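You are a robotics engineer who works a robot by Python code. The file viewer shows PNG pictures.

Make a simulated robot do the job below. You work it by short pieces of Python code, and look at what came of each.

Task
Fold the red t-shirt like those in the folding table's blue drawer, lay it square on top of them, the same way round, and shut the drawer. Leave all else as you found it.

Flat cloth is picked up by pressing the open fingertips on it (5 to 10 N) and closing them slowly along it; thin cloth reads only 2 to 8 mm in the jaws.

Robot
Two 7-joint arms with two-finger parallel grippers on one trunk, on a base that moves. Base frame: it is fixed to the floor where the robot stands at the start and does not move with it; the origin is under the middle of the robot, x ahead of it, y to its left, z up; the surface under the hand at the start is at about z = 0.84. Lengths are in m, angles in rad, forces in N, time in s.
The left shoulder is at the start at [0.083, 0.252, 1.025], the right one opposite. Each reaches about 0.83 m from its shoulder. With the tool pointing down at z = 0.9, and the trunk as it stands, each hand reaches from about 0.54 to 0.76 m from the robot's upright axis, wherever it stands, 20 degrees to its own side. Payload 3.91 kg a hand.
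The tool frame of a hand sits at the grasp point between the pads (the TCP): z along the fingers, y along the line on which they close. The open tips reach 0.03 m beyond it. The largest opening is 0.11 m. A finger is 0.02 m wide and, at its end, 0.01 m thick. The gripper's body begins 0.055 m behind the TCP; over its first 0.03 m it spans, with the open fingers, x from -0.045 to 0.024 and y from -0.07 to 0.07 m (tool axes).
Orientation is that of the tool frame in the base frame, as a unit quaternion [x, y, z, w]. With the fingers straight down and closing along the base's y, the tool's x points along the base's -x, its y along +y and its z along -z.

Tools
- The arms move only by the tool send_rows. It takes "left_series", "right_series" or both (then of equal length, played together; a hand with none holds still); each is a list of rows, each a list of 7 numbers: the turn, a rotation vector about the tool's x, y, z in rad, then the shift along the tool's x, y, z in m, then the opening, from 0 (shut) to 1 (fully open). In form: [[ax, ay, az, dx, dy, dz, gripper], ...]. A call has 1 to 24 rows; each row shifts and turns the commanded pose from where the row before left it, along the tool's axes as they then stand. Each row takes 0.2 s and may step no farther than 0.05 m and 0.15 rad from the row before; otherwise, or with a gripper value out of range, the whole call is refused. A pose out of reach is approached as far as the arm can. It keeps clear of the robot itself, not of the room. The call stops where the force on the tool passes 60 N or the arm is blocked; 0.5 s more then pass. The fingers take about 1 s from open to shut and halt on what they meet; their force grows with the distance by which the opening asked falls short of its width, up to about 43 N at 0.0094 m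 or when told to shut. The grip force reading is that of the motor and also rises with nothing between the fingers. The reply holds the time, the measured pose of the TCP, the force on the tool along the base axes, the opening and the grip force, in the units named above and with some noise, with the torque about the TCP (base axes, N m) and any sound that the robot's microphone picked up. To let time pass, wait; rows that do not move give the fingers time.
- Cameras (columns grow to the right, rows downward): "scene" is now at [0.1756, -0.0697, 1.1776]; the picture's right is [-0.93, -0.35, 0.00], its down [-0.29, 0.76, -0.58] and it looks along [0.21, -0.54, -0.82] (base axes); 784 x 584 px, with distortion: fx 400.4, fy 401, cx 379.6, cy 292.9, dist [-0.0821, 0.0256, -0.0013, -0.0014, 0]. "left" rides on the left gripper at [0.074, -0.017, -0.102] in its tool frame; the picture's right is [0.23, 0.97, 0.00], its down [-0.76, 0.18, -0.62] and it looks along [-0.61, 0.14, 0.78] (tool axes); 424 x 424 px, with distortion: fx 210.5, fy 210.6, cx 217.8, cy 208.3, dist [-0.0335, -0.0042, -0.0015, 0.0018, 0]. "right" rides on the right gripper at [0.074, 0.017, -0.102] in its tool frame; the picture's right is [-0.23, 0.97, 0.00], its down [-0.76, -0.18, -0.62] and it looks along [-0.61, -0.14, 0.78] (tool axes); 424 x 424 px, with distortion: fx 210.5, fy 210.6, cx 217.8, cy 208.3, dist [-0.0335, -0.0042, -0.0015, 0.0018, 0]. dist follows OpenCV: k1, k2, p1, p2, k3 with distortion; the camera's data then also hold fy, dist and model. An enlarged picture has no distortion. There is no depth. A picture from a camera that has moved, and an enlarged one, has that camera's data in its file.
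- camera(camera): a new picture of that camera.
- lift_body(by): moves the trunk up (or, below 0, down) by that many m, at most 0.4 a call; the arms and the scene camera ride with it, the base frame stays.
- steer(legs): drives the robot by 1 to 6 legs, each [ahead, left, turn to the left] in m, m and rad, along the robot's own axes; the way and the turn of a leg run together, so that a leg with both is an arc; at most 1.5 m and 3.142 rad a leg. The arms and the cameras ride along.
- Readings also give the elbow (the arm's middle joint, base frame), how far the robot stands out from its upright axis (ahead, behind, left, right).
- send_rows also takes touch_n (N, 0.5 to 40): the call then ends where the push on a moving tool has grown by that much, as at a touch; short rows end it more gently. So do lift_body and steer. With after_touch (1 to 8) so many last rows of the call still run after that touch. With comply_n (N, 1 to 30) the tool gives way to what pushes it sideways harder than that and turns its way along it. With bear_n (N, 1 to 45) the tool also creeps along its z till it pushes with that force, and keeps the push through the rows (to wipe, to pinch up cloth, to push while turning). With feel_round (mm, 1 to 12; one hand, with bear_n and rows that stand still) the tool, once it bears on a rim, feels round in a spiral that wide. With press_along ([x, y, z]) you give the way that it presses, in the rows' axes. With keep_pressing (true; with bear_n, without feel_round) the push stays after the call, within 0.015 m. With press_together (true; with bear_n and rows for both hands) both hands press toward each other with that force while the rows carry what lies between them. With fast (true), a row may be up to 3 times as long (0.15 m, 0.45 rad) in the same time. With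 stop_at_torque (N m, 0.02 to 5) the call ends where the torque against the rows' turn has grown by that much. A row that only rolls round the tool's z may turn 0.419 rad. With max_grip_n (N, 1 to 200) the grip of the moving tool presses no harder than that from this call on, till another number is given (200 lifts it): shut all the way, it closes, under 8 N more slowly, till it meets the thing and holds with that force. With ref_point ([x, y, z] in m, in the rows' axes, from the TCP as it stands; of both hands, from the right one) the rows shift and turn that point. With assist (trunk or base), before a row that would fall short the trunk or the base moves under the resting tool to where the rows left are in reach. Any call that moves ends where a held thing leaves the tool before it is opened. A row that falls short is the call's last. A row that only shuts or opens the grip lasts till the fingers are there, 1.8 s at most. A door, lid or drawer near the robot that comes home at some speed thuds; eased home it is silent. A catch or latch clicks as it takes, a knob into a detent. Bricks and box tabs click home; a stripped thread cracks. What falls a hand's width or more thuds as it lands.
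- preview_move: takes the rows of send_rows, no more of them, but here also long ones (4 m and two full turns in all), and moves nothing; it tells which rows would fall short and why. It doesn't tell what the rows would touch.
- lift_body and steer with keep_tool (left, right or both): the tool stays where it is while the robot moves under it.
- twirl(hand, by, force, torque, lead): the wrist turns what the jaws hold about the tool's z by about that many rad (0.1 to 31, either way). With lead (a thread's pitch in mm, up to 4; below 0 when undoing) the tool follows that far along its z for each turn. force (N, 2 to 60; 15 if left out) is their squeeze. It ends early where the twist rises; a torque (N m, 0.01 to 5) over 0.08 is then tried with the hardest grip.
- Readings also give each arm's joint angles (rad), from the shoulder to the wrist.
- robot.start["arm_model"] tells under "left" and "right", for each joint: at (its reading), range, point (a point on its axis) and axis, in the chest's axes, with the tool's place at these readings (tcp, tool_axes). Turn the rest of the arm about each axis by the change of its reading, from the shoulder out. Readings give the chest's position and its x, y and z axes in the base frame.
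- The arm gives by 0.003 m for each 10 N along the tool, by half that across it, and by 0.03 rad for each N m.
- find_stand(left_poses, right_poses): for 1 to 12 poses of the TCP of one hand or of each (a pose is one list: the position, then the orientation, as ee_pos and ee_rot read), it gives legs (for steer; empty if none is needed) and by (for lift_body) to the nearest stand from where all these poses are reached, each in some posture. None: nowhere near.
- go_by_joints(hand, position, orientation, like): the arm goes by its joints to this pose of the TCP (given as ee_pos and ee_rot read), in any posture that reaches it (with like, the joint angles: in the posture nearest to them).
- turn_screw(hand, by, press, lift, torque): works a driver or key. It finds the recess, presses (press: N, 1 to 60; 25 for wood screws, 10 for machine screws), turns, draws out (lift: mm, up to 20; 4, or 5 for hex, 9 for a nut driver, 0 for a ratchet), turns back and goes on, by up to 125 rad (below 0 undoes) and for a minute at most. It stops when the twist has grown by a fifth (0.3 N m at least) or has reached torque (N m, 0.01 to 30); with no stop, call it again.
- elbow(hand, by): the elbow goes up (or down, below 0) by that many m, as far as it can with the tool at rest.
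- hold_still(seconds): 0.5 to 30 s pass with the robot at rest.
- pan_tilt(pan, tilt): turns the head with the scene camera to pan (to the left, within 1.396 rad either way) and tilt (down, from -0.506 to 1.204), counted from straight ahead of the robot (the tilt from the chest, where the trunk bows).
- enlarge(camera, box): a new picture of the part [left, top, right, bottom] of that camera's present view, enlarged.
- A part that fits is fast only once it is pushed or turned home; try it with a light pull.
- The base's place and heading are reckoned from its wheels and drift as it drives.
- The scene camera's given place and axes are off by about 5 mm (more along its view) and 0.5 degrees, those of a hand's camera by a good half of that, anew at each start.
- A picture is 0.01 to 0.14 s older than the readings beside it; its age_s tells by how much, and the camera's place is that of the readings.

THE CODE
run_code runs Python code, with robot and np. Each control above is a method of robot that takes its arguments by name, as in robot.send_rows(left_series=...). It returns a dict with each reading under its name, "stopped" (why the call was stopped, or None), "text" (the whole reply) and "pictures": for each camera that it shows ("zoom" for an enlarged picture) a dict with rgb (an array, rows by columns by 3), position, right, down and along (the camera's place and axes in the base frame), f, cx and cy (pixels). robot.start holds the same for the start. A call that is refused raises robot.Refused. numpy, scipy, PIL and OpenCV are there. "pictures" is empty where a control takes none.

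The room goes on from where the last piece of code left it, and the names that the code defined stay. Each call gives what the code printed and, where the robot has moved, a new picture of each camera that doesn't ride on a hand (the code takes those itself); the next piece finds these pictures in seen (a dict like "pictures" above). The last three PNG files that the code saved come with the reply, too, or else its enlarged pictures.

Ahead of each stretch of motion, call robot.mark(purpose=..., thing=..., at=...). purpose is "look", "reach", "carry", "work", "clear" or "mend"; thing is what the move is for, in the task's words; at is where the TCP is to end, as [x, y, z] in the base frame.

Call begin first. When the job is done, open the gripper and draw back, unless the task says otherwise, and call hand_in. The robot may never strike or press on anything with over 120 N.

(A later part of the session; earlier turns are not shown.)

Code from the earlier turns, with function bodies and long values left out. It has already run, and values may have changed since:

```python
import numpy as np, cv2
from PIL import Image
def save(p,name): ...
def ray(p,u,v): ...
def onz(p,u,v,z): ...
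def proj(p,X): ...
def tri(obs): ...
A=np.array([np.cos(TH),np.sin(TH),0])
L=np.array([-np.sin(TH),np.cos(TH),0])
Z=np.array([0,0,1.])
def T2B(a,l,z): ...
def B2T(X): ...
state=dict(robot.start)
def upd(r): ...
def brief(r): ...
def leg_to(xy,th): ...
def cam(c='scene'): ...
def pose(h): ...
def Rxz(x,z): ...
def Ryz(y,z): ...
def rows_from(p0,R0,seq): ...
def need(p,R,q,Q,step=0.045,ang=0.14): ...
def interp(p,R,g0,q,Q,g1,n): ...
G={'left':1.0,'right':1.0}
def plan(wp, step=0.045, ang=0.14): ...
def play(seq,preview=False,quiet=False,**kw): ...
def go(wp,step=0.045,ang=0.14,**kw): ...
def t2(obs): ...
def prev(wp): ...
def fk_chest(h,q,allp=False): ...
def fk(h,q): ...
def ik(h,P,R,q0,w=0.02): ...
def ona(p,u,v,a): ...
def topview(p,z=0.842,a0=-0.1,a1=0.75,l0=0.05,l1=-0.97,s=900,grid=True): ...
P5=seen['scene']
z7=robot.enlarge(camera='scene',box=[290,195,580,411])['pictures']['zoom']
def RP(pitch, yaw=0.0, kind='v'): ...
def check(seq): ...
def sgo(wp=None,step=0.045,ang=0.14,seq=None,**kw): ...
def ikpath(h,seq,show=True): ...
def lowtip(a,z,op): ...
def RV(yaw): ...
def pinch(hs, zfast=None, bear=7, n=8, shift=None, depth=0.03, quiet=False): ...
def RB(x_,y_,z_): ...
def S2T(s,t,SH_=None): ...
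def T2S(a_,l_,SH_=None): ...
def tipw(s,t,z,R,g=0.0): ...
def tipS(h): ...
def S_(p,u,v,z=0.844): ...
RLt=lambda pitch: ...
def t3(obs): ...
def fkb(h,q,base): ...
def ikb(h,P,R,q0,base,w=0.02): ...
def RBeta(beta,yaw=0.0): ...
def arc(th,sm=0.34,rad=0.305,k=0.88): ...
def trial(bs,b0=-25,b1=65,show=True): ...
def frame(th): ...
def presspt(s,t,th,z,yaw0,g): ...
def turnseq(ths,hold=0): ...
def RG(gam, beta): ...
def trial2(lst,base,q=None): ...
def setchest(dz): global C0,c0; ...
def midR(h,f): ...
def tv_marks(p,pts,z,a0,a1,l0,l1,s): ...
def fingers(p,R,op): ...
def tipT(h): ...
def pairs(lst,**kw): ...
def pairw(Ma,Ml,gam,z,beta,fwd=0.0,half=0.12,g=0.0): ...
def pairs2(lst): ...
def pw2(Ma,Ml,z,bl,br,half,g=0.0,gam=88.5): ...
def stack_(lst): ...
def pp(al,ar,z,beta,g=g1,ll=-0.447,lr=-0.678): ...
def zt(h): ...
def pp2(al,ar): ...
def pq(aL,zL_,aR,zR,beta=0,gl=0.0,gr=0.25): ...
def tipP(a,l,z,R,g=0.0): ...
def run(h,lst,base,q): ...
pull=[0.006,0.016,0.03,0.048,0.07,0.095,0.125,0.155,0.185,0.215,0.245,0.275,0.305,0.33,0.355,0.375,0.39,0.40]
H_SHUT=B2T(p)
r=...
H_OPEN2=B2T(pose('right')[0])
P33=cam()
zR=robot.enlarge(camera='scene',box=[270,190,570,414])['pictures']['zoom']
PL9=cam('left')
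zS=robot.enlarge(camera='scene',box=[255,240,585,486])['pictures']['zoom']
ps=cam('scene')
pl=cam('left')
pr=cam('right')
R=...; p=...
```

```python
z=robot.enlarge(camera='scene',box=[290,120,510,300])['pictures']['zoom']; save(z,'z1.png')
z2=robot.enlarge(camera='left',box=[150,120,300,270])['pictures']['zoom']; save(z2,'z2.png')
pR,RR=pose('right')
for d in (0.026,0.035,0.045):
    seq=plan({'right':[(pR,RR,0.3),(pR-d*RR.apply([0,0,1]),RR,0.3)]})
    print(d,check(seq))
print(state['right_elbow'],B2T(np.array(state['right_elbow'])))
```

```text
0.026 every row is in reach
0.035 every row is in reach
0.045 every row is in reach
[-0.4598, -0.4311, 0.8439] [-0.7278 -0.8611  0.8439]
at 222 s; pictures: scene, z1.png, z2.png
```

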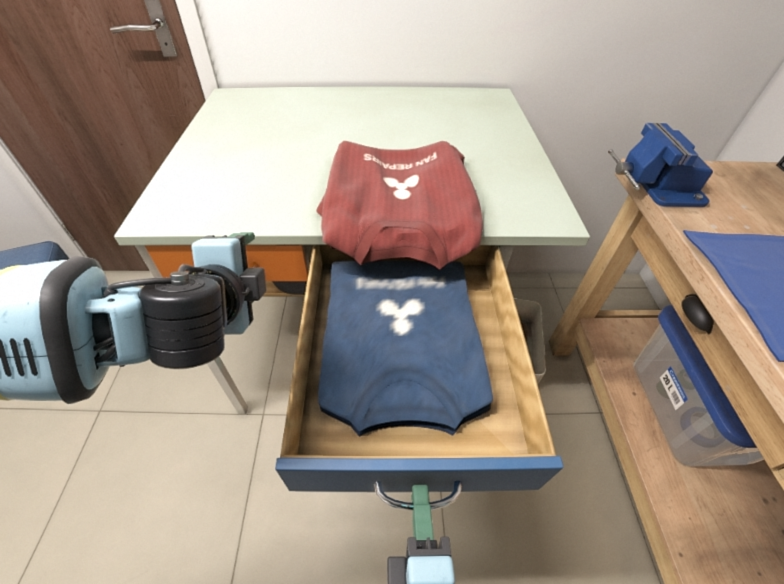

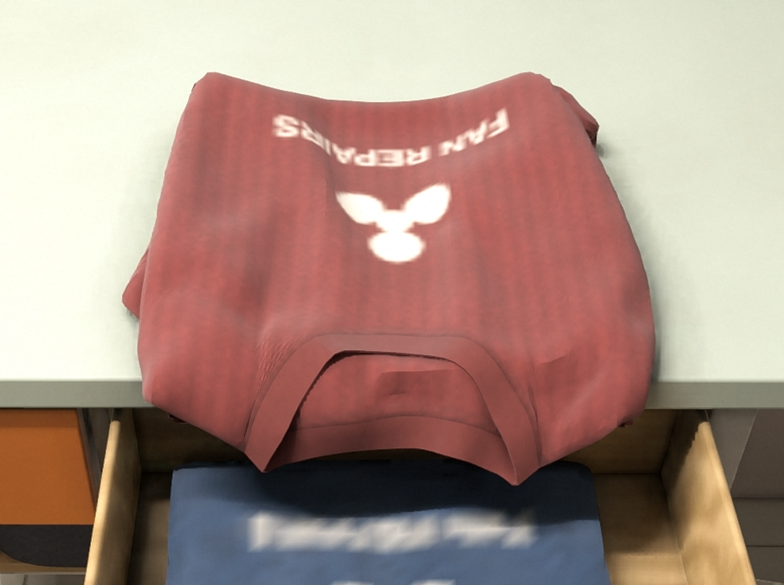

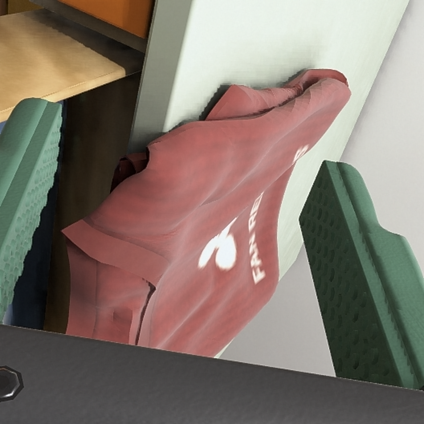

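```python
print('handle',B2T(onz(ps,420,506,0.765)) if True else 0)
print('sh L',t2([(z,146,400),(z2,148,150)]))
print('tip L',t2([(z,265,472),(z2,63,231)]))
print('hem L',t2([(z,178,419),(z2,113,178)]))
print('logo',t2([(z,396,247),(z2,226,258)]))
print('fold L',t2([(z,210,73),(z2,347,92)]))
print('peep',t2([(z,123,298),(z2,232,86)]))
```

```text
handle [-0.457  -0.5672  0.765 ]
sh L (array([-0.0391, -0.4144,  0.8506]), array([ 0.7,  1.9,  2. , -0.4]))
tip L (array([-0.0597, -0.4808,  0.8153]), array([-0.1, -0.4, -0.4,  0. ]))
hem L (array([-0.0488, -0.4331,  0.8411]), array([ 2. ,  6.9,  7.2, -0.9]))
logo (array([ 0.0874, -0.5578,  0.8721]), array([-3.6, -7.8, -6.1,  1.4]))
fold L (array([ 0.2516, -0.4392,  0.8911]), array([ 3.7,  5.1,  4.4, -1.5]))
peep (array([ 0.0437, -0.3947,  0.8575]), array([ 2.3,  4.2,  4.3, -1.1]))
at 222 s; pictures: none, as the robot has not moved
```

```python
pR,RR=pose('right'); pL,RL=pose('left')
zR=RR.apply([0,0,1])
PH=22
RLg=RP(PH,0,'w'); RRg=RP(PH)
def lowtip(a,l,z,R,g):
    # waypoint from the inner tip corner of the LOWER finger
    n=R.apply([0,1,0]); n=n if n[2]>0 else -n
    return (T2B(a,l,z)+n*g*0.055-R.apply([0,0,0.03]),R,g)
p1=pR-0.042*zR
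wr=[(pR,RR,0.3),(p1,RR,0.3),(p1+0.06*Z-0.0*A-0.015*L,RP(18),0.35),(T2B(-0.47,-0.61,0.89),RP(22),0.5),(T2B(-0.36,-0.65,0.905),RRg,0.7),lowtip(-0.16,-0.668,0.83,RRg,0.95),lowtip(-0.09,-0.668,0.797,RRg,0.95)]
wl=[(pL,RL,0.6)]*5+[lowtip(-0.14,-0.42,0.845,RLg,0.95),lowtip(-0.09,-0.447,0.797,RLg,0.95)]
seq=plan({'left':wl,'right':wr})
print(len(seq['left']),check(seq))
_=ikpath('right',seq['right']); _=ikpath('left',seq['left'][-7:])
print([ (j['range']) for j in robot.start['arm_model']['right']['joints']] if 'joints' in robot.start['arm_model']['right'] else robot.start['arm_model']['right'].keys())
```

```text
16 every row is in reach
    [-0.4659 -0.5653  0.7646] [ 0.35  0.38 -1.3   1.95 -1.28 -1.33 -0.06] 0.0 0.0
    [-0.5065 -0.565   0.7754] [ 0.28  0.39 -1.35  2.01 -1.36 -1.38 -0.07] 0.0 0.0
    [-0.5065 -0.5725  0.8054] [ 0.27  0.42 -1.35  2.14 -1.31 -1.4  -0.18] 0.0 0.0
    [-0.5065 -0.58    0.8354] [ 0.26  0.43 -1.34  2.26 -1.27 -1.43 -0.3 ] 0.0 0.0
    [-0.4882 -0.595   0.8627] [ 0.3   0.45 -1.29  2.38 -1.15 -1.46 -0.41] 0.0 0.0
    [-0.47 -0.61  0.89] [ 0.34  0.46 -1.23  2.49 -1.02 -1.51 -0.52] 0.0 0.0
    [-0.4333 -0.6233  0.895 ] [ 0.41  0.49 -1.13  2.49 -0.88 -1.49 -0.54] 0.0 0.0
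    [-0.3967 -0.6367  0.9   ] [ 0.49  0.51 -1.03  2.47 -0.73 -1.46 -0.54] 0.0 0.0
    [-0.36  -0.65   0.905] [ 0.56  0.54 -0.95  2.43 -0.6  -1.42 -0.55] 0.0 0.0
    [-0.3216 -0.6536  0.9019] [ 0.63  0.53 -0.9   2.33 -0.5  -1.37 -0.55] 0.0 0.0
    [-0.2833 -0.6572  0.8989] [ 0.7   0.52 -0.86  2.23 -0.43 -1.31 -0.55] 0.0 0.0
    [-0.2449 -0.6608  0.8958] [ 0.77  0.5  -0.84  2.12 -0.36 -1.24 -0.55] 0.0 0.0
    [-0.2066 -0.6644  0.8927] [ 0.84  0.48 -0.82  2.   -0.31 -1.17 -0.56] 0.0 0.0
    [-0.1682 -0.668   0.8897] [ 0.91  0.45 -0.81  1.86 -0.27 -1.09 -0.57] 0.0 0.0
    [-0.1332 -0.668   0.8732] [ 0.96  0.4  -0.81  1.7  -0.27 -0.99 -0.56] 0.0 0.0
    [-0.0982 -0.668   0.8567] [ 1.02  0.35 -0.82  1.52 -0.27 -0.88 -0.54] 0.0 0.0
    [-0.1863 -0.3482  0.9367] [ 1.77  0.72 -1.75  2.02  0.16 -1.28  0.09] 0.0 0.0
    [-0.1768 -0.3662  0.9287] [ 1.75  0.66 -1.75  1.96  0.12 -1.29  0.11] 0.0 0.0
    [-0.1673 -0.3841  0.9207] [ 1.73  0.6  -1.75  1.9   0.08 -1.29  0.13] 0.0 0.0
    [-0.1578 -0.4021  0.9127] [ 1.71  0.53 -1.76  1.83  0.03 -1.29  0.15] 0.0 0.0
    [-0.1482 -0.42    0.9047] [ 1.69  0.47 -1.76  1.75 -0.01 -1.28  0.17] 0.0 0.0
    [-0.1232 -0.4335  0.8807] [ 1.66  0.39 -1.77  1.58 -0.02 -1.2   0.19] 0.0 0.0
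    [-0.0982 -0.447   0.8567] [ 1.63  0.3  -1.77  1.4  -0.04 -1.1   0.21] 0.0 0.0
dict_keys(['at', 'range', 'point', 'axis', 'slides', 'tcp', 'tool_axes'])
at 222 s; pictures: scene
```

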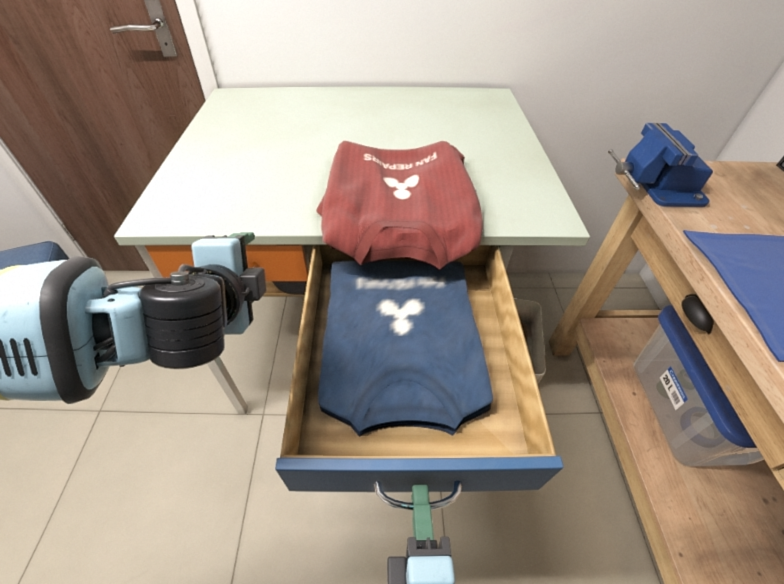

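```python
def links(h,seq):
    qs=ikpath(h,seq,False)
    for q in qs:
        P,M,pts=fk(h,q); print(B2T(P).round(3),'elb',B2T(pts[3]).round(3),'wr',B2T(pts[5]).round(3),B2T(pts[6]).round(3),q.round(2))
links('right',seq['right']); print(); links('left',seq['left'][-3:])
```

```text
[-0.466 -0.565  0.765] elb [-0.728 -0.861  0.844] wr [-0.65  -0.564  0.813] [-0.596 -0.564  0.799] [ 0.35  0.38 -1.3   1.95 -1.28 -1.33 -0.06]
[-0.506 -0.565  0.775] elb [-0.752 -0.865  0.848] wr [-0.69  -0.564  0.824] [-0.637 -0.564  0.81 ] [ 0.28  0.39 -1.35  2.01 -1.36 -1.38 -0.07]
[-0.506 -0.573  0.805] elb [-0.754 -0.874  0.85 ] wr [-0.689 -0.572  0.859] [-0.636 -0.572  0.844] [ 0.27  0.42 -1.35  2.14 -1.31 -1.4  -0.18]
[-0.506 -0.58   0.835] elb [-0.755 -0.878  0.852] wr [-0.687 -0.58   0.894] [-0.635 -0.58   0.877] [ 0.26  0.43 -1.34  2.26 -1.27 -1.43 -0.3 ]
[-0.488 -0.595  0.863] elb [-0.743 -0.885  0.853] wr [-0.667 -0.595  0.928] [-0.615 -0.595  0.909] [ 0.3   0.45 -1.29  2.38 -1.15 -1.46 -0.41]
[-0.47 -0.61  0.89] elb [-0.728 -0.887  0.853] wr [-0.646 -0.61   0.961] [-0.595 -0.61   0.941] [ 0.34  0.46 -1.23  2.49 -1.02 -1.51 -0.52]
[-0.433 -0.623  0.895] elb [-0.702 -0.897  0.857] wr [-0.609 -0.623  0.966] [-0.559 -0.623  0.946] [ 0.41  0.49 -1.13  2.49 -0.88 -1.49 -0.54]
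[-0.397 -0.637  0.9  ] elb [-0.677 -0.906  0.863] wr [-0.573 -0.637  0.971] [-0.522 -0.637  0.951] [ 0.49  0.51 -1.03  2.47 -0.73 -1.46 -0.54]
[-0.36  -0.65   0.905] elb [-0.654 -0.915  0.871] wr [-0.536 -0.65   0.976] [-0.485 -0.65   0.956] [ 0.56  0.54 -0.95  2.43 -0.6  -1.42 -0.55]
[-0.322 -0.654  0.902] elb [-0.632 -0.914  0.875] wr [-0.498 -0.654  0.973] [-0.447 -0.654  0.953] [ 0.63  0.53 -0.9   2.33 -0.5  -1.37 -0.55]
[-0.283 -0.657  0.899] elb [-0.611 -0.911  0.88 ] wr [-0.459 -0.657  0.97 ] [-0.408 -0.657  0.949] [ 0.7   0.52 -0.86  2.23 -0.43 -1.31 -0.55]
[-0.245 -0.661  0.896] elb [-0.59  -0.906  0.886] wr [-0.421 -0.661  0.967] [-0.37  -0.661  0.946] [ 0.77  0.5  -0.84  2.12 -0.36 -1.24 -0.55]
[-0.207 -0.664  0.893] elb [-0.57  -0.899  0.893] wr [-0.383 -0.664  0.964] [-0.332 -0.664  0.943] [ 0.84  0.48 -0.82  2.   -0.31 -1.17 -0.56]
[-0.168 -0.668  0.89 ] elb [-0.549 -0.891  0.9  ] wr [-0.344 -0.668  0.961] [-0.293 -0.668  0.94 ] [ 0.91  0.45 -0.81  1.86 -0.27 -1.09 -0.57]
[-0.133 -0.668  0.873] elb [-0.533 -0.877  0.904] wr [-0.309 -0.668  0.944] [-0.258 -0.668  0.924] [ 0.96  0.4  -0.81  1.7  -0.27 -0.99 -0.56]
[-0.098 -0.668  0.857] elb [-0.515 -0.86   0.91 ] wr [-0.274 -0.668  0.928] [-0.223 -0.668  0.907] [ 1.02  0.35 -0.82  1.52 -0.27 -0.88 -0.54]

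[-0.148 -0.42   0.905] elb [-0.414 -0.139  1.066] wr [-0.324 -0.42   0.976] [-0.273 -0.42   0.955] [ 1.69  0.47 -1.76  1.75 -0.   -1.28  0.18]
[-0.123 -0.433  0.881] elb [-0.409 -0.164  1.054] wr [-0.299 -0.434  0.952] [-0.248 -0.433  0.931] [ 1.66  0.39 -1.77  1.58 -0.02 -1.2   0.19]
[-0.098 -0.447  0.857] elb [-0.406 -0.192  1.042] wr [-0.274 -0.447  0.928] [-0.223 -0.447  0.907] [ 1.63  0.3  -1.77  1.4  -0.04 -1.11  0.21]
at 222 s; pictures: none, as the robot has not moved
```

```python
robot.mark(purpose='clear',thing='blue drawer handle',at=list(map(float,p1)))
sgo({'right':[(pR,RR,0.3)]},quiet=True)
print(state['right_opening'])
pR,RR=pose('right')
wr=[(p1,RR,0.3),(p1+0.06*Z-0.012*L,RP(18),0.35),(T2B(-0.47,-0.60,0.882),RP(22),0.5),(T2B(-0.36,-0.645,0.895),RRg,0.7),lowtip(-0.16,-0.668,0.83,RRg,0.95),lowtip(-0.09,-0.668,0.797,RRg,0.95)]
wl=[(pL,RL,0.6)]*4+[lowtip(-0.14,-0.42,0.845,RLg,0.95),lowtip(-0.09,-0.447,0.797,RLg,0.95)]
robot.mark(purpose='reach',thing='folded red t-shirt',at=list(map(float,wr[-1][0])))
r=sgo({'left':wl,'right':wr})
ps=cam('scene'); pl=cam('left'); pr=cam('right')
save(pl,'l.png'); save(pr,'r.png')
print(B2T(np.array(state['right_elbow'])))
```

```text
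0.0327
t 227.9 stopped: None
  left T [-0.0984 -0.4474  0.8568] F [-0.1, -0.5, 0.0] open 0.1043 grip 0.1 q [1.614, 0.302, -1.751, 1.398, -0.051, -1.103, 0.201]
  right T [-0.0972 -0.6655  0.8541] F [0.4, 0.2, -0.2] open 0.104 grip 0.0 q [1.159, 0.438, -1.056, 1.503, -0.23, -0.925, -0.337]
   left joints allow a turn about the tool's z of [3.84, -4.014]
   right joints allow a turn about the tool's z of [2.793, -3.84]
  base [-0.3879, -0.0848, -0.321] chest [-0.3526, -0.1003, 1.172]
[-0.4914 -0.8833  0.9431]
at 228 s; pictures: scene, l.png, r.png
```

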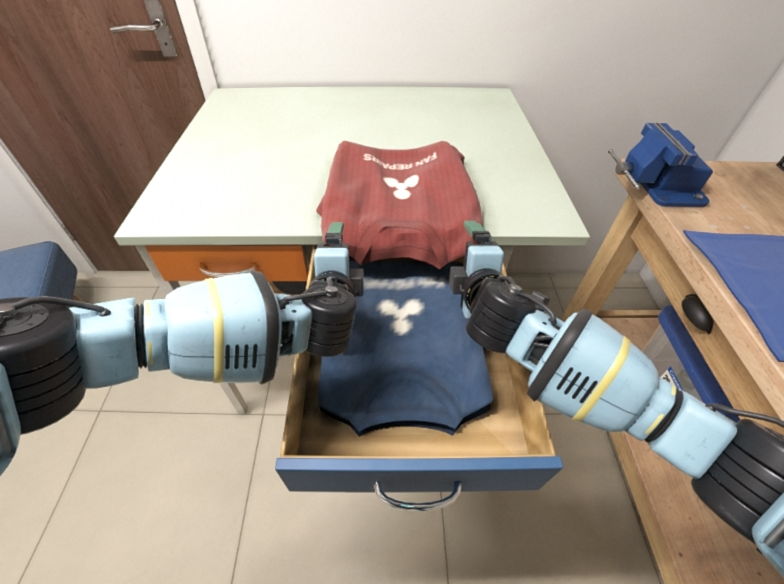

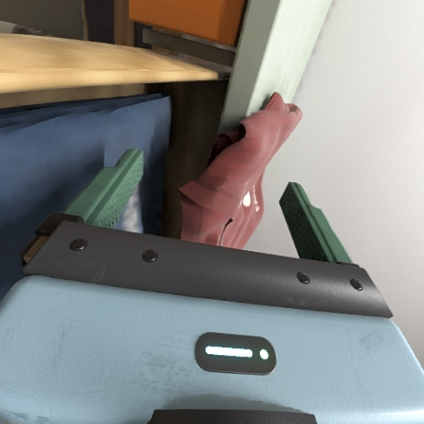

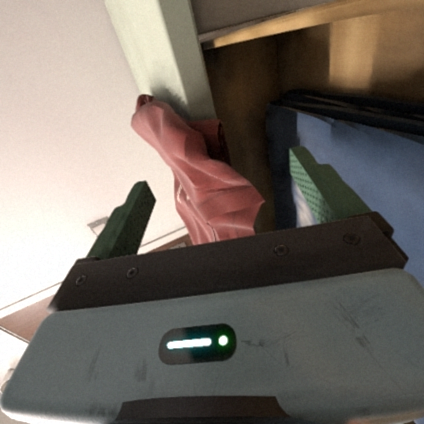

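```python
zl=robot.enlarge(camera='left',box=[160,80,310,230])['pictures']['zoom']; save(zl,'zl.png')
zr=robot.enlarge(camera='right',box=[125,85,275,235])['pictures']['zoom']; save(zr,'zr.png')
import cv2
from PIL import Image
def overlay(p,name,lines,scale=2):
    im=np.ascontiguousarray(p['rgb']).copy(); im=cv2.resize(im,None,fx=scale,fy=scale,interpolation=cv2.INTER_CUBIC)
    for pts,c in lines:
        uv=np.array([proj(p,T2B(*x)) for x in pts])*scale+(scale-1)/2
        cv2.polylines(im,[uv.round().astype(np.int32)],False,c,1,cv2.LINE_AA)
    Image.fromarray(im).save(name)
ls=np.linspace(-0.3,-0.82,30)
lines=[([(-0.006,l,0.84) for l in ls],(255,255,0)),([(-0.006,l,0.812) for l in ls],(0,255,255))]
overlay(zl,'zl.png',lines); overlay(zr,'zr.png',lines)
```

```text
at 228 s; pictures: zl.png, zr.png
```

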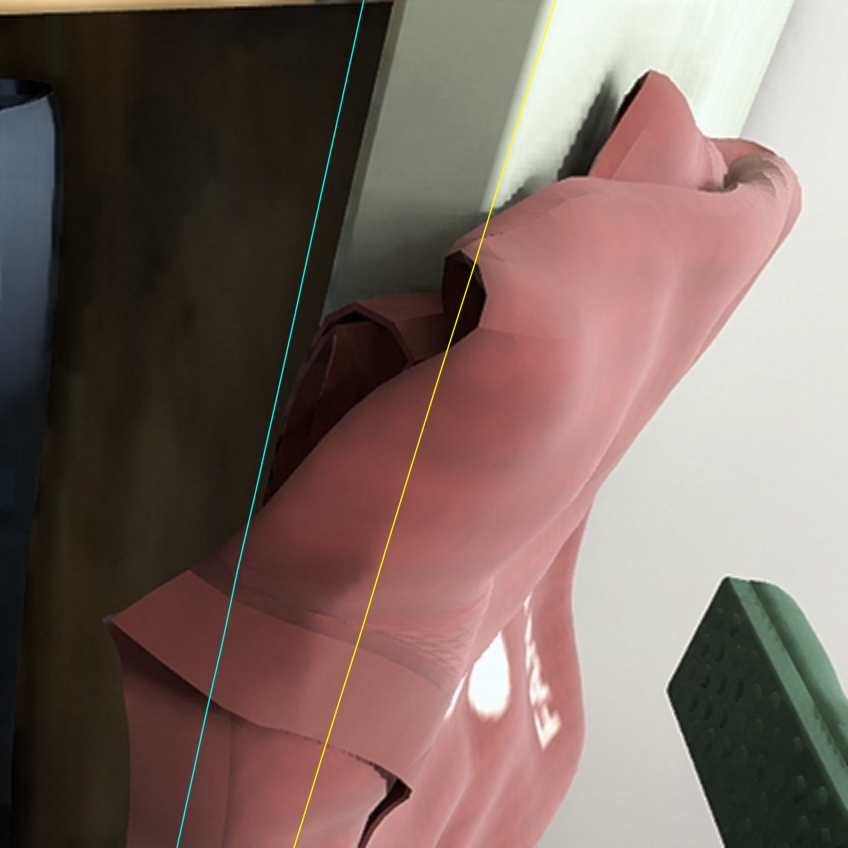

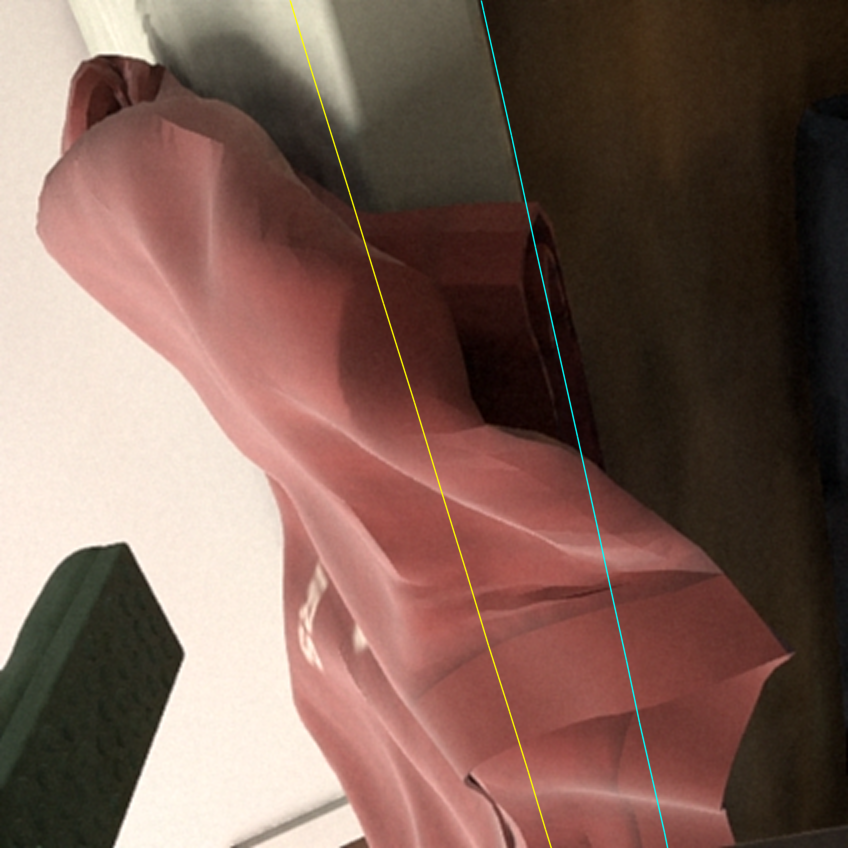

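```python
def onl(p,u,v,l):
    w=ray(p,u,v); o=np.asarray(p['position']); t=(l-B2T(o)[1])/(w@L); return B2T(o+w*t)
print(B2T(np.array(zl['position'])),B2T(np.array(zr['position'])))
for l in (-0.415,-0.422,-0.43): print('L hem',onl(zl,322/2,320/2,l).round(4), 'sh',onl(zl,462/2,255/2,l+0.008).round(4))
for l in (-0.69,-0.697,-0.704): print('R hem',onl(zr,538/2,205/2,l).round(4),'sh',onl(zr,482/2,425/2,l+0.008).round(4))
print('hemL',t2([(zl,355/2,303/2),(z2,122,160),(z,170,414)]))
print('hemL',t2([(zl,322/2,320/2),(z2,112,180)]))
print('hemR',t2([(zr,540/2,205/2),(z,632,424)]))
print('tipR',t2([(zr,793/2,654/2),(z,517,485)]))
print('tipL',t2([(zl,105/2,621/2),(z,265,472)]))
print('shL',t2([(zl,462/2,253/2),(z,146,400)]))
# table edge from scene
for u,v in ((50,380),(750,382)): print(B2T(onz(z,u,v,0.84)))
for u,v in ((50,407),(750,408)): print(B2T(onz(z,u,v,0.814)))
```

```text
[-0.2    -0.3729  0.8792] [-0.1985 -0.7394  0.8773]
L hem [-0.0837 -0.415   0.8421] sh [-0.0729 -0.407   0.8521]
L hem [-0.0644 -0.422   0.836 ] sh [-0.0468 -0.414   0.8466]
L hem [-0.0423 -0.43    0.8289] sh [-0.017  -0.422   0.8402]
R hem [-0.0306 -0.69    0.8185] sh [-0.0752 -0.682   0.8464]
R hem [-0.0544 -0.697   0.8268] sh [-0.0902 -0.689   0.8502]
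R hem [-0.0782 -0.704   0.8352] sh [-0.1052 -0.696   0.8539]
hemL (array([-0.0363, -0.4279,  0.8341]), array([ 9.1,  2.6,  2.3, -3.7,  3.5,  6.2]))
hemL (array([-0.06  , -0.4264,  0.8387]), array([12.2, 16.7, -5.6, -7.8]))
hemR (array([-0.0321, -0.6934,  0.8221]), array([-13.1,  -7.1,  -4.8,   5.6]))
tipR (array([-0.0679, -0.6256,  0.8085]), array([-8.5, -2.4, -1.5,  4.5]))
tipL (array([-0.0583, -0.4813,  0.8116]), array([ 4.4, -1.6,  1. ,  2.4]))
shL (array([-0.0338, -0.415 ,  0.8452]), array([ 7.7, -6.4,  3.6,  2.8]))
[-0.0076 -0.3534  0.84  ]
[-0.0105 -0.766   0.84  ]
[-0.0023 -0.3484  0.814 ]
[-0.0043 -0.7739  0.814 ]
at 228 s; pictures: none, as the robot has not moved
```

```python
lL,lR=-0.450,-0.670
def both(a,z,g,ph=PH,dl=0.0,dw=0.0,f=lowtip):
    return {'left':[f(a,lL+dl+dw,z,RP(ph,0,'w'),g)],'right':[f(a,lR+dl-dw,z,RP(ph),g)]}
w=both(-0.014,0.800,0.95)
robot.mark(purpose='reach',thing='folded red t-shirt',at=list(map(float,w['right'][0][0])))
sgo(w,step=0.026,quiet=True)
cur={h:w[h][0] for h in w}
seq={h:[] for h in w}
for t in np.linspace(0,1,7)[1:]:
    x=both(-0.014+0.001*t,0.800+0.046*t,0.95-0.5*t)
    for h in x: seq[h]+=x[h]
r=sgo(seq=seq,touch_n=8)
zl=robot.enlarge(camera='left',box=[120,110,340,330])['pictures']['zoom']; save(zl,'zl.png')
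zr=robot.enlarge(camera='right',box=[95,110,315,330])['pictures']['zoom']; save(zr,'zr.png')
```

```text
t 230.3 stopped: stopped in row 4 (right hand): the force on the tool changed by as much as was asked; the commanded pose now lies on the row's line, as far along as the tool got
  left T [-0.0253 -0.4497  0.8656] F [0.4, -0.5, -0.2] open 0.0677 grip 0.0 q [1.658, 0.159, -1.744, 1.021, 0.028, -0.86, 0.15]
  right T [-0.0274 -0.6694  0.8632] F [-2.3, 1.0, 0.7] open 0.068 grip 0.0 q [1.295, 0.321, -1.047, 1.176, -0.164, -0.745, -0.375]
   left joints allow a turn about the tool's z of [3.665, -4.014]
   right joints allow a turn about the tool's z of [2.793, -3.84]
   stopped in row 4 (right hand) the force on the tool changed by as much as was asked; the commanded pose now lies on the row's line, as far along as the tool got
  base [-0.388, -0.0848, -0.321] chest [-0.3529, -0.1002, 1.1717]
at 231 s; pictures: scene, zl.png, zr.png
```

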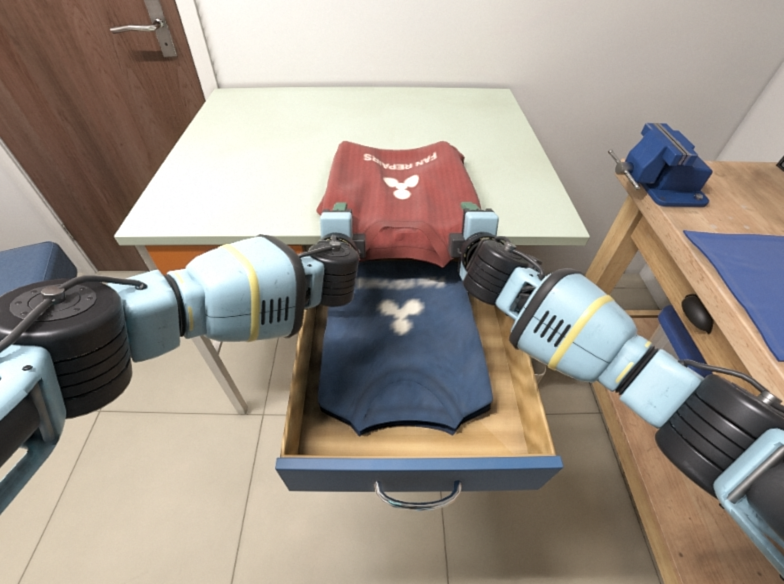

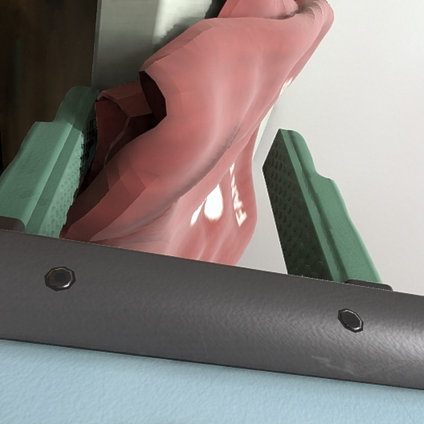

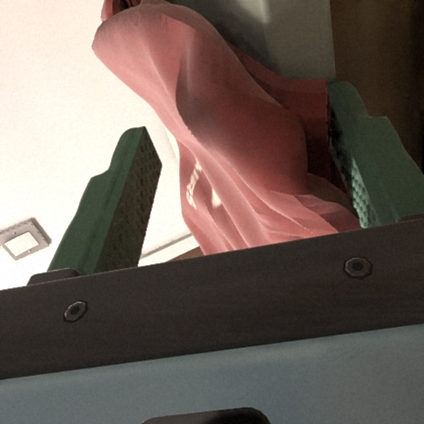

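```python
zl=robot.enlarge(camera='left',box=[135,130,225,220])['pictures']['zoom']
zr=robot.enlarge(camera='right',box=[215,125,305,215])['pictures']['zoom']
overlay(zl,'zl.png',lines); overlay(zr,'zr.png',lines)
for h in ('left','right'):
    p,R=pose(h); n=R.apply([0,1,0]); n=n if n[2]>0 else -n
    print(h,B2T(p+R.apply([0,0,0.03])-n*state[h+'_opening']/2).round(4),G[h])
```

```text
left [-0.0101 -0.4496  0.823 ] 0.44999999999999996
right [-0.0124 -0.669   0.8204] 0.44999999999999996
at 231 s; pictures: zl.png, zr.png
```

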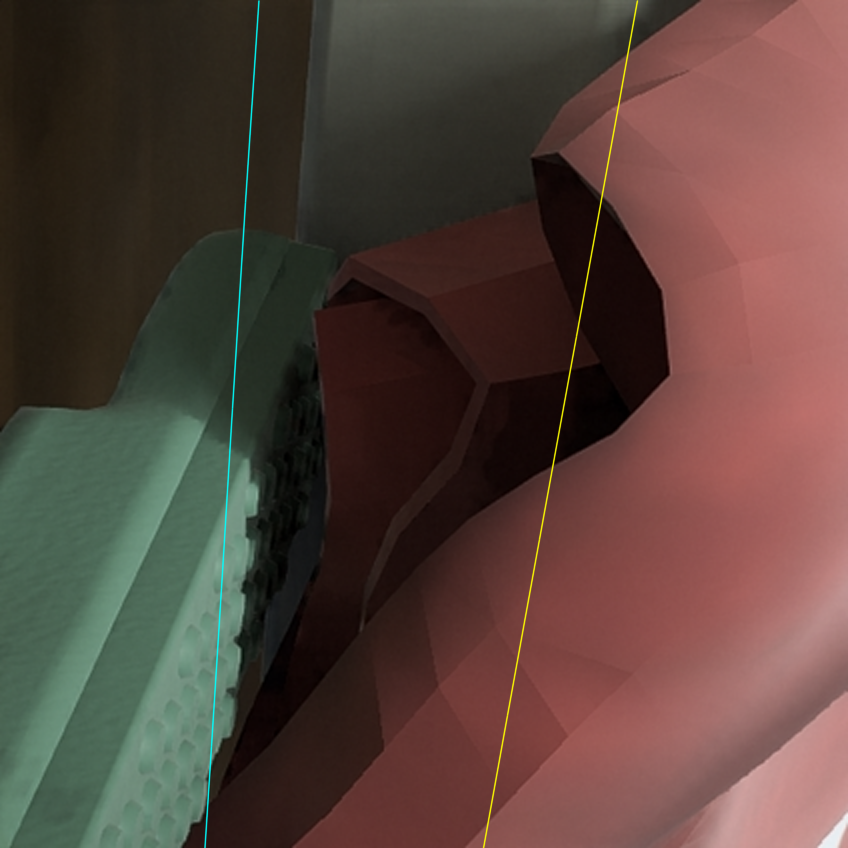

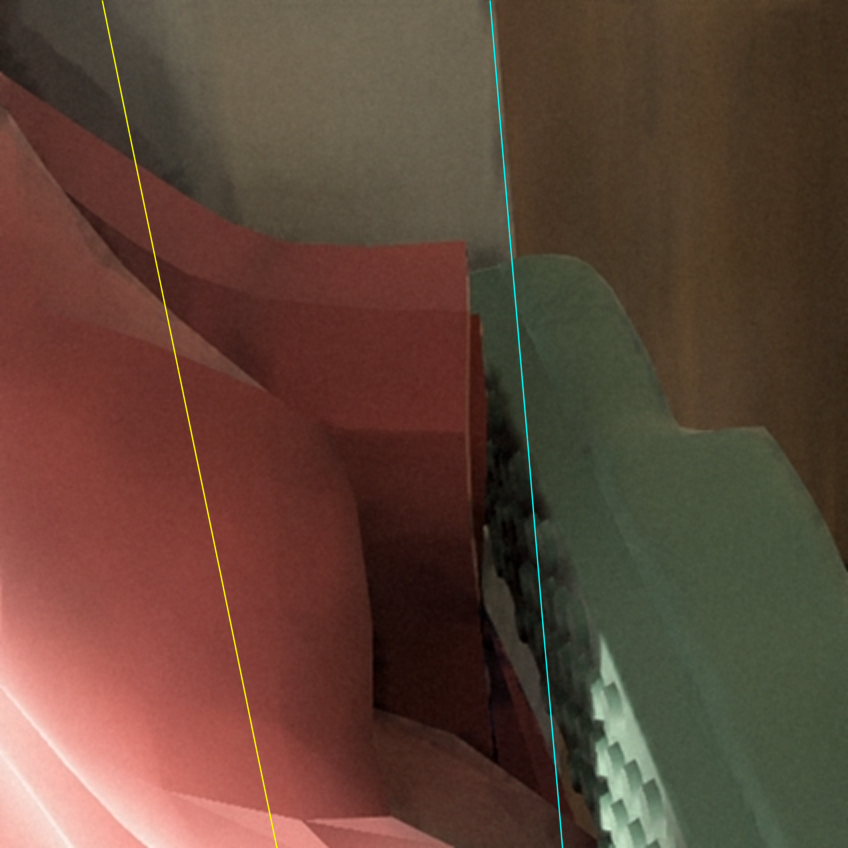

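```python
G['left']=G['right']=0.617
seq={'left':[],'right':[]}
for a,zz,g in ((-0.0155,0.825,0.60),(-0.0165,0.833,0.55),(-0.0165,0.841,0.50),(-0.015,0.848,0.45)):
    seq['left'].append(lowtip(a+0.002,lL,zz+0.001,RLg,g)); seq['right'].append(lowtip(a,lR,zz,RRg,g))
r=sgo(seq=seq,touch_n=10)
zl=robot.enlarge(camera='left',box=[145,125,275,255])['pictures']['zoom']
zr=robot.enlarge(camera='right',box=[165,120,295,250])['pictures']['zoom']
overlay(zl,'zl.png',lines); overlay(zr,'zr.png',lines)
```

```text
t 231.8 stopped: None
  left T [-0.0305 -0.4497  0.8828] F [0.5, -0.4, -0.1] open 0.0495 grip 0.1 q [1.681, 0.195, -1.728, 1.107, 0.049, -0.904, 0.131]
  right T [-0.0326 -0.6706  0.8794] F [0.6, 0.5, -0.4] open 0.0495 grip 0.3 q [1.299, 0.349, -1.045, 1.25, -0.14, -0.796, -0.403]
   left joints allow a turn about the tool's z of [3.665, -4.014]
   right joints allow a turn about the tool's z of [2.793, -3.84]
  base [-0.388, -0.0847, -0.321] chest [-0.3525, -0.1003, 1.1715]
at 232 s; pictures: scene, zl.png, zr.png
```

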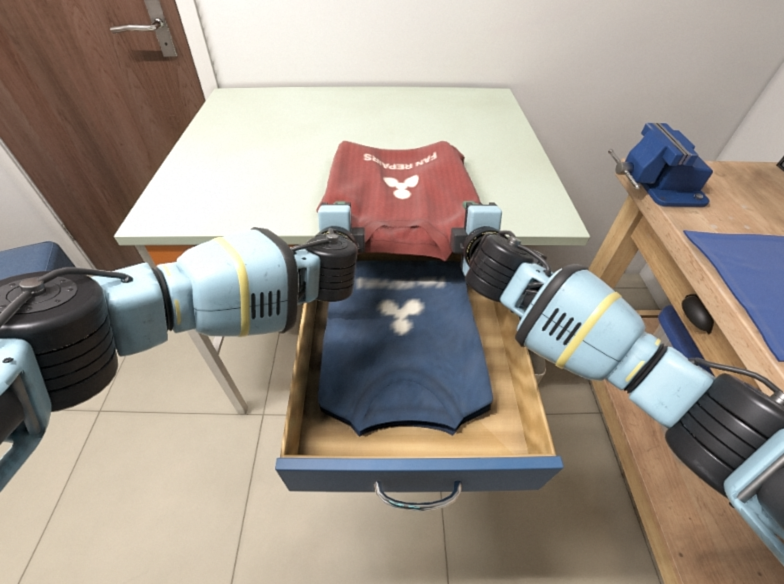

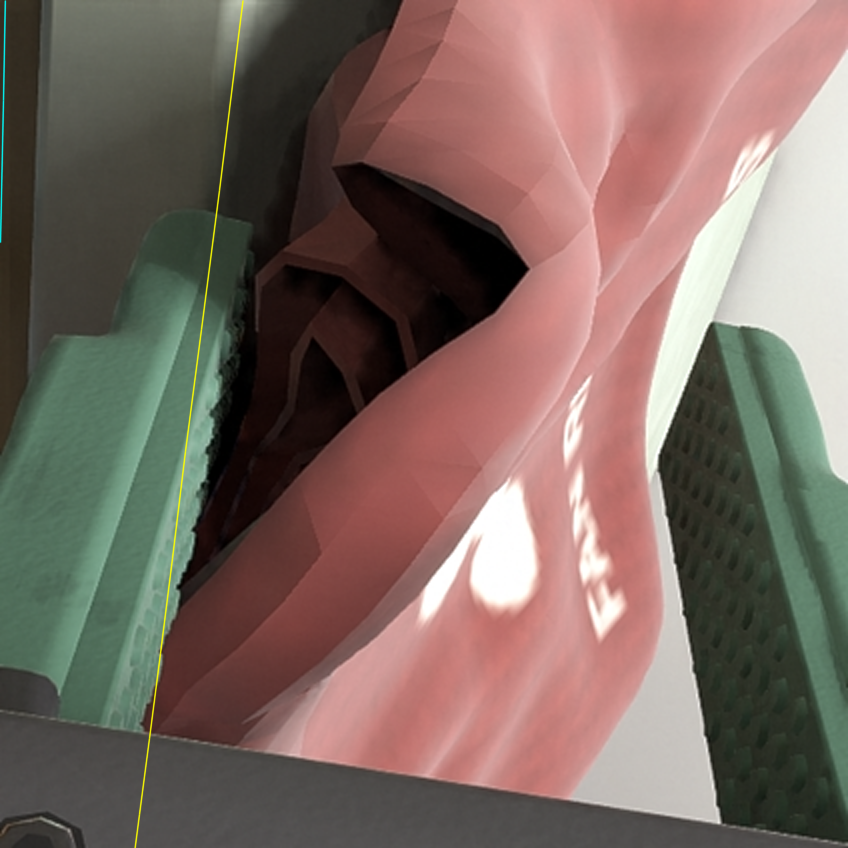

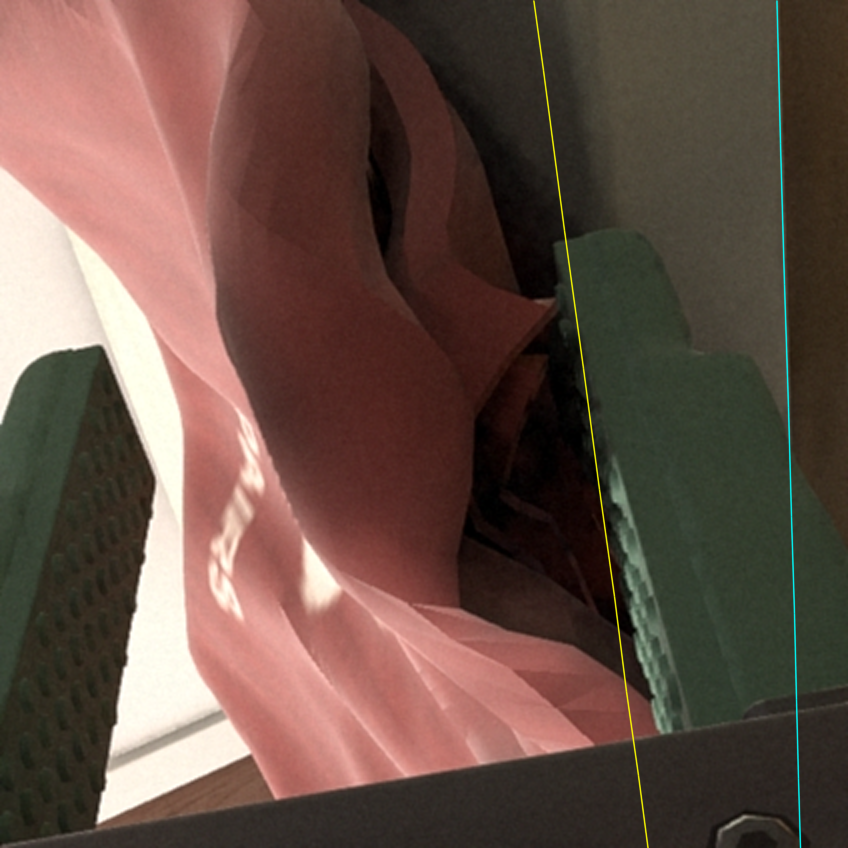

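```python
for l in (-0.425,-0.43,-0.435): print('L hem',onl(zl,258/2,280/2,l).round(4))
print('L tip',onl(zl,252/2,222/2,-0.44).round(4))
for l in (-0.695,-0.69,-0.685): print('R hem',onl(zr,555/2,300/2,l).round(4))
print('R tip',onl(zr,555/2,242/2,-0.68).round(4))
```

```text
L hem [-0.0506 -0.425   0.867 ]
L hem [-0.0424 -0.43    0.8632]
L hem [-0.0342 -0.435   0.8594]
L tip [-0.0161 -0.44    0.8494]
R hem [-0.0505 -0.695   0.8629]
R hem [-0.0421 -0.69    0.859 ]
R hem [-0.0336 -0.685   0.8551]
R tip [-0.0143 -0.68    0.8452]
at 232 s; pictures: none, as the robot has not moved
```

```python
robot.mark(purpose='reach',thing='folded red t-shirt',at=list(map(float,lowtip(-0.010,lR,0.858,RRg,0)[0])))
seq={'left':[],'right':[]}
for a,zz,g in ((-0.014,0.852,0.34),(-0.012,0.855,0.23),(-0.011,0.857,0.12),(-0.010,0.859,0.0),(-0.010,0.859,0.0),(-0.010,0.859,0.0)):
    seq['left'].append(lowtip(a+0.001,lL,zz+0.001,RLg,g)); seq['right'].append(lowtip(a,lR,zz,RRg,g))
r=sgo(seq=seq)
zl=robot.enlarge(camera='left',box=[125,100,305,280])['pictures']['zoom']; save(zl,'zl.png')
zr=robot.enlarge(camera='right',box=[130,100,310,280])['pictures']['zoom']; save(zr,'zr.png')
z=robot.enlarge(camera='scene',box=[290,120,510,300])['pictures']['zoom']; save(z,'z1.png')
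```

```text
t 233.3 stopped: None
  left T [-0.0376 -0.4503  0.8715] F [0.3, -0.7, -0.1] open 0.0066 grip 35.9 q [1.66, 0.197, -1.733, 1.117, 0.021, -0.918, 0.145]
  right T [-0.0374 -0.6698  0.8707] F [0.7, 0.2, -0.4] open 0.0069 grip 43.0 q [1.279, 0.347, -1.042, 1.255, -0.161, -0.799, -0.386]
   left_mean force [0.22, -0.74, -0.13]
   right_mean force [0.79, 0.06, -0.27]
   left joints allow a turn about the tool's z of [3.665, -4.014]
   right joints allow a turn about the tool's z of [2.793, -3.84]
  base [-0.388, -0.0847, -0.321] chest [-0.3524, -0.1003, 1.1715]
at 234 s; pictures: scene, zl.png, zr.png, z1.png
```

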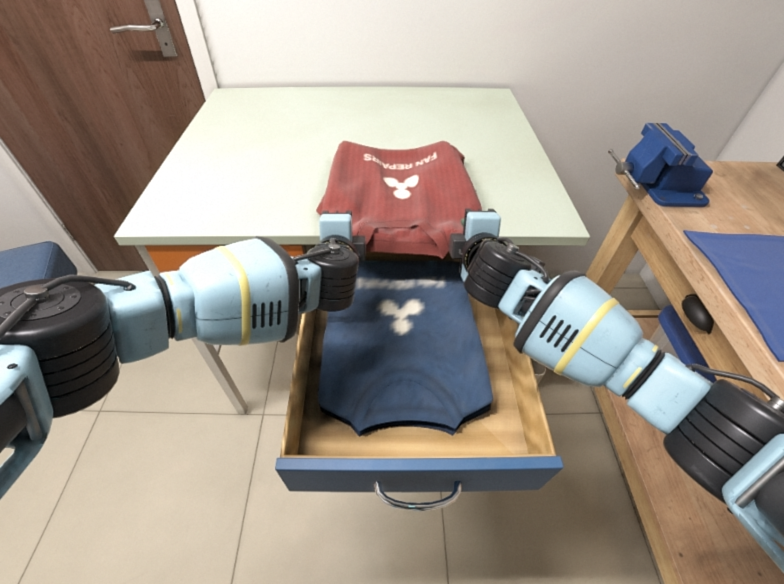

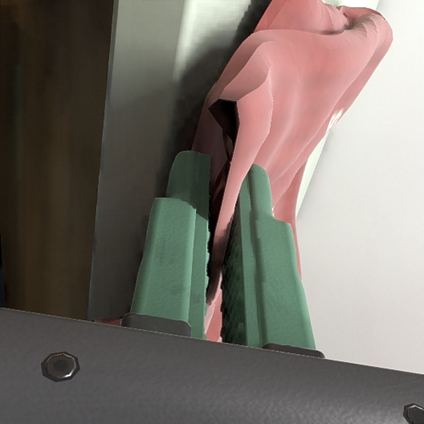

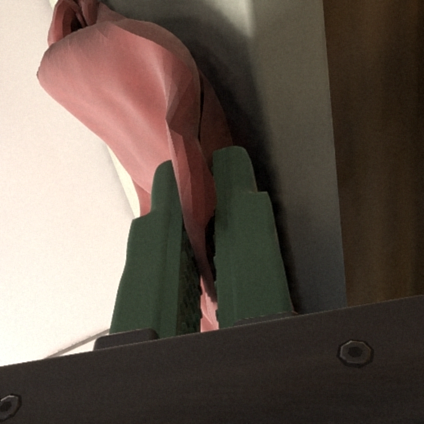

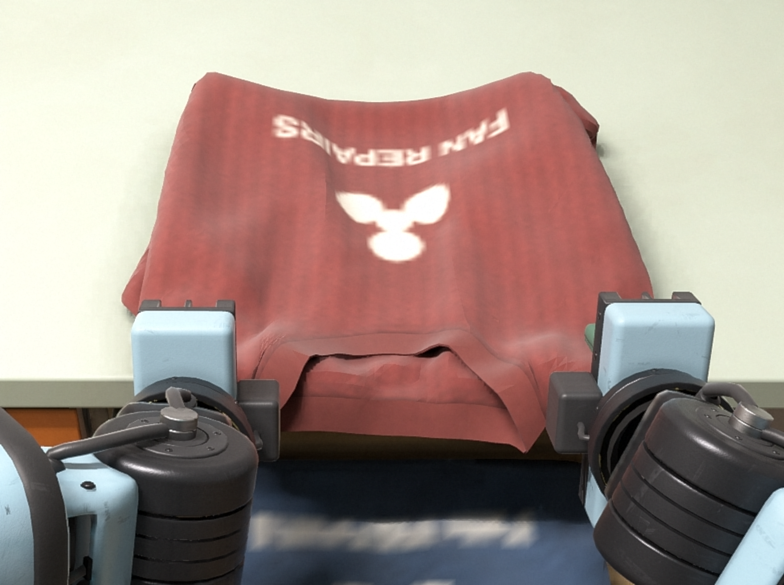

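```python
def path(pts):
    wp={'left':[],'right':[]}
    for a,zz,ph,dl in pts:
        x=both(a,zz,0.0,ph,dl)
        for h in x: wp[h]+=x[h]
    return wp
pts=[(-0.06,0.857,24,0.001),(-0.14,0.842,30,0.002),(-0.22,0.812,40,0.002),(-0.272,0.787,48,0.002)]
seq=plan(path(pts),step=0.02); print(len(seq['left']),check(seq))
links('right',seq['right'][::3]+seq['right'][-1:]); links('left',seq['left'][::3]+seq['left'][-1:])
robot.mark(purpose='carry',thing='folded red t-shirt',at=list(map(float,path(pts)['right'][-1][0])))
r=sgo(path(pts[:2]),step=0.018)
pl=cam('left');pr=cam('right');save(pl,'l.png');save(pr,'r.png')
z=robot.enlarge(camera='scene',box=[260,130,560,400])['pictures']['zoom']; save(z,'z1.png')
```

```text
15 every row is in reach
[-0.054 -0.67   0.87 ] elb [-0.467 -0.866  0.96 ] wr [-0.229 -0.669  0.943] [-0.179 -0.669  0.922] [ 1.25  0.38 -1.04  1.34 -0.15 -0.85 -0.39]
[-0.107 -0.669  0.866] elb [-0.49  -0.894  0.949] wr [-0.278 -0.669  0.948] [-0.229 -0.669  0.924] [ 1.18  0.47 -1.05  1.58 -0.12 -1.   -0.4 ]
[-0.166 -0.668  0.857] elb [-0.514 -0.916  0.94 ] wr [-0.33  -0.668  0.952] [-0.283 -0.668  0.925] [ 1.1   0.54 -1.06  1.79 -0.08 -1.15 -0.4 ]
[-0.212 -0.668  0.842] elb [-0.53  -0.929  0.936] wr [-0.366 -0.668  0.953] [-0.321 -0.668  0.921] [ 1.05  0.59 -1.07  1.92 -0.02 -1.26 -0.4 ]
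[-0.259 -0.668  0.824] elb [-0.546 -0.939  0.931] wr [-0.399 -0.668  0.953] [-0.359 -0.668  0.915] [ 1.    0.62 -1.09  2.03  0.04 -1.36 -0.4 ]
[-0.292 -0.668  0.809] elb [-0.556 -0.944  0.927] wr [-0.419 -0.668  0.951] [-0.382 -0.668  0.91 ] [ 0.96  0.64 -1.1   2.09  0.1  -1.42 -0.39]
[-0.054 -0.45   0.871] elb [-0.399 -0.214  1.051] wr [-0.23  -0.45   0.943] [-0.179 -0.45   0.922] [ 1.66  0.23 -1.74  1.21  0.03 -0.98  0.14]
[-0.107 -0.449  0.866] elb [-0.405 -0.186  1.049] wr [-0.279 -0.449  0.948] [-0.229 -0.449  0.924] [ 1.65  0.32 -1.75  1.46  0.05 -1.13  0.15]
[-0.166 -0.448  0.857] elb [-0.412 -0.165  1.045] wr [-0.331 -0.448  0.952] [-0.283 -0.448  0.925] [ 1.63  0.38 -1.76  1.68  0.09 -1.28  0.15]
[-0.212 -0.448  0.842] elb [-0.418 -0.156  1.039] wr [-0.366 -0.448  0.953] [-0.321 -0.448  0.921] [ 1.61  0.41 -1.77  1.81  0.17 -1.36  0.15]
[-0.259 -0.448  0.824] elb [-0.424 -0.15   1.03 ] wr [-0.399 -0.448  0.953] [-0.359 -0.448  0.915] [ 1.57  0.43 -1.77  1.91  0.24 -1.43  0.16]
[-0.292 -0.448  0.809] elb [-0.429 -0.148  1.022] wr [-0.419 -0.448  0.951] [-0.382 -0.448  0.91 ] [ 1.55  0.44 -1.78  1.97  0.3  -1.47  0.17]
t 235.9 stopped: None
  left T [-0.1657 -0.4487  0.8574] F [0.5, -0.7, 0.0] open 0.0066 grip 35.3 q [1.634, 0.38, -1.761, 1.676, 0.099, -1.279, 0.152]
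  right T [-0.1661 -0.6675  0.857 ] F [0.6, 0.3, -0.3] open 0.0069 grip 43.3 q [1.098, 0.543, -1.063, 1.794, -0.091, -1.15, -0.398]
   left joints allow a turn about the tool's z of [3.84, -4.014]
   right joints allow a turn about the tool's z of [2.793, -3.84]
  base [-0.388, -0.0848, -0.321] chest [-0.3526, -0.1003, 1.1718]
at 237 s; pictures: scene, l.png, r.png, z1.png
```

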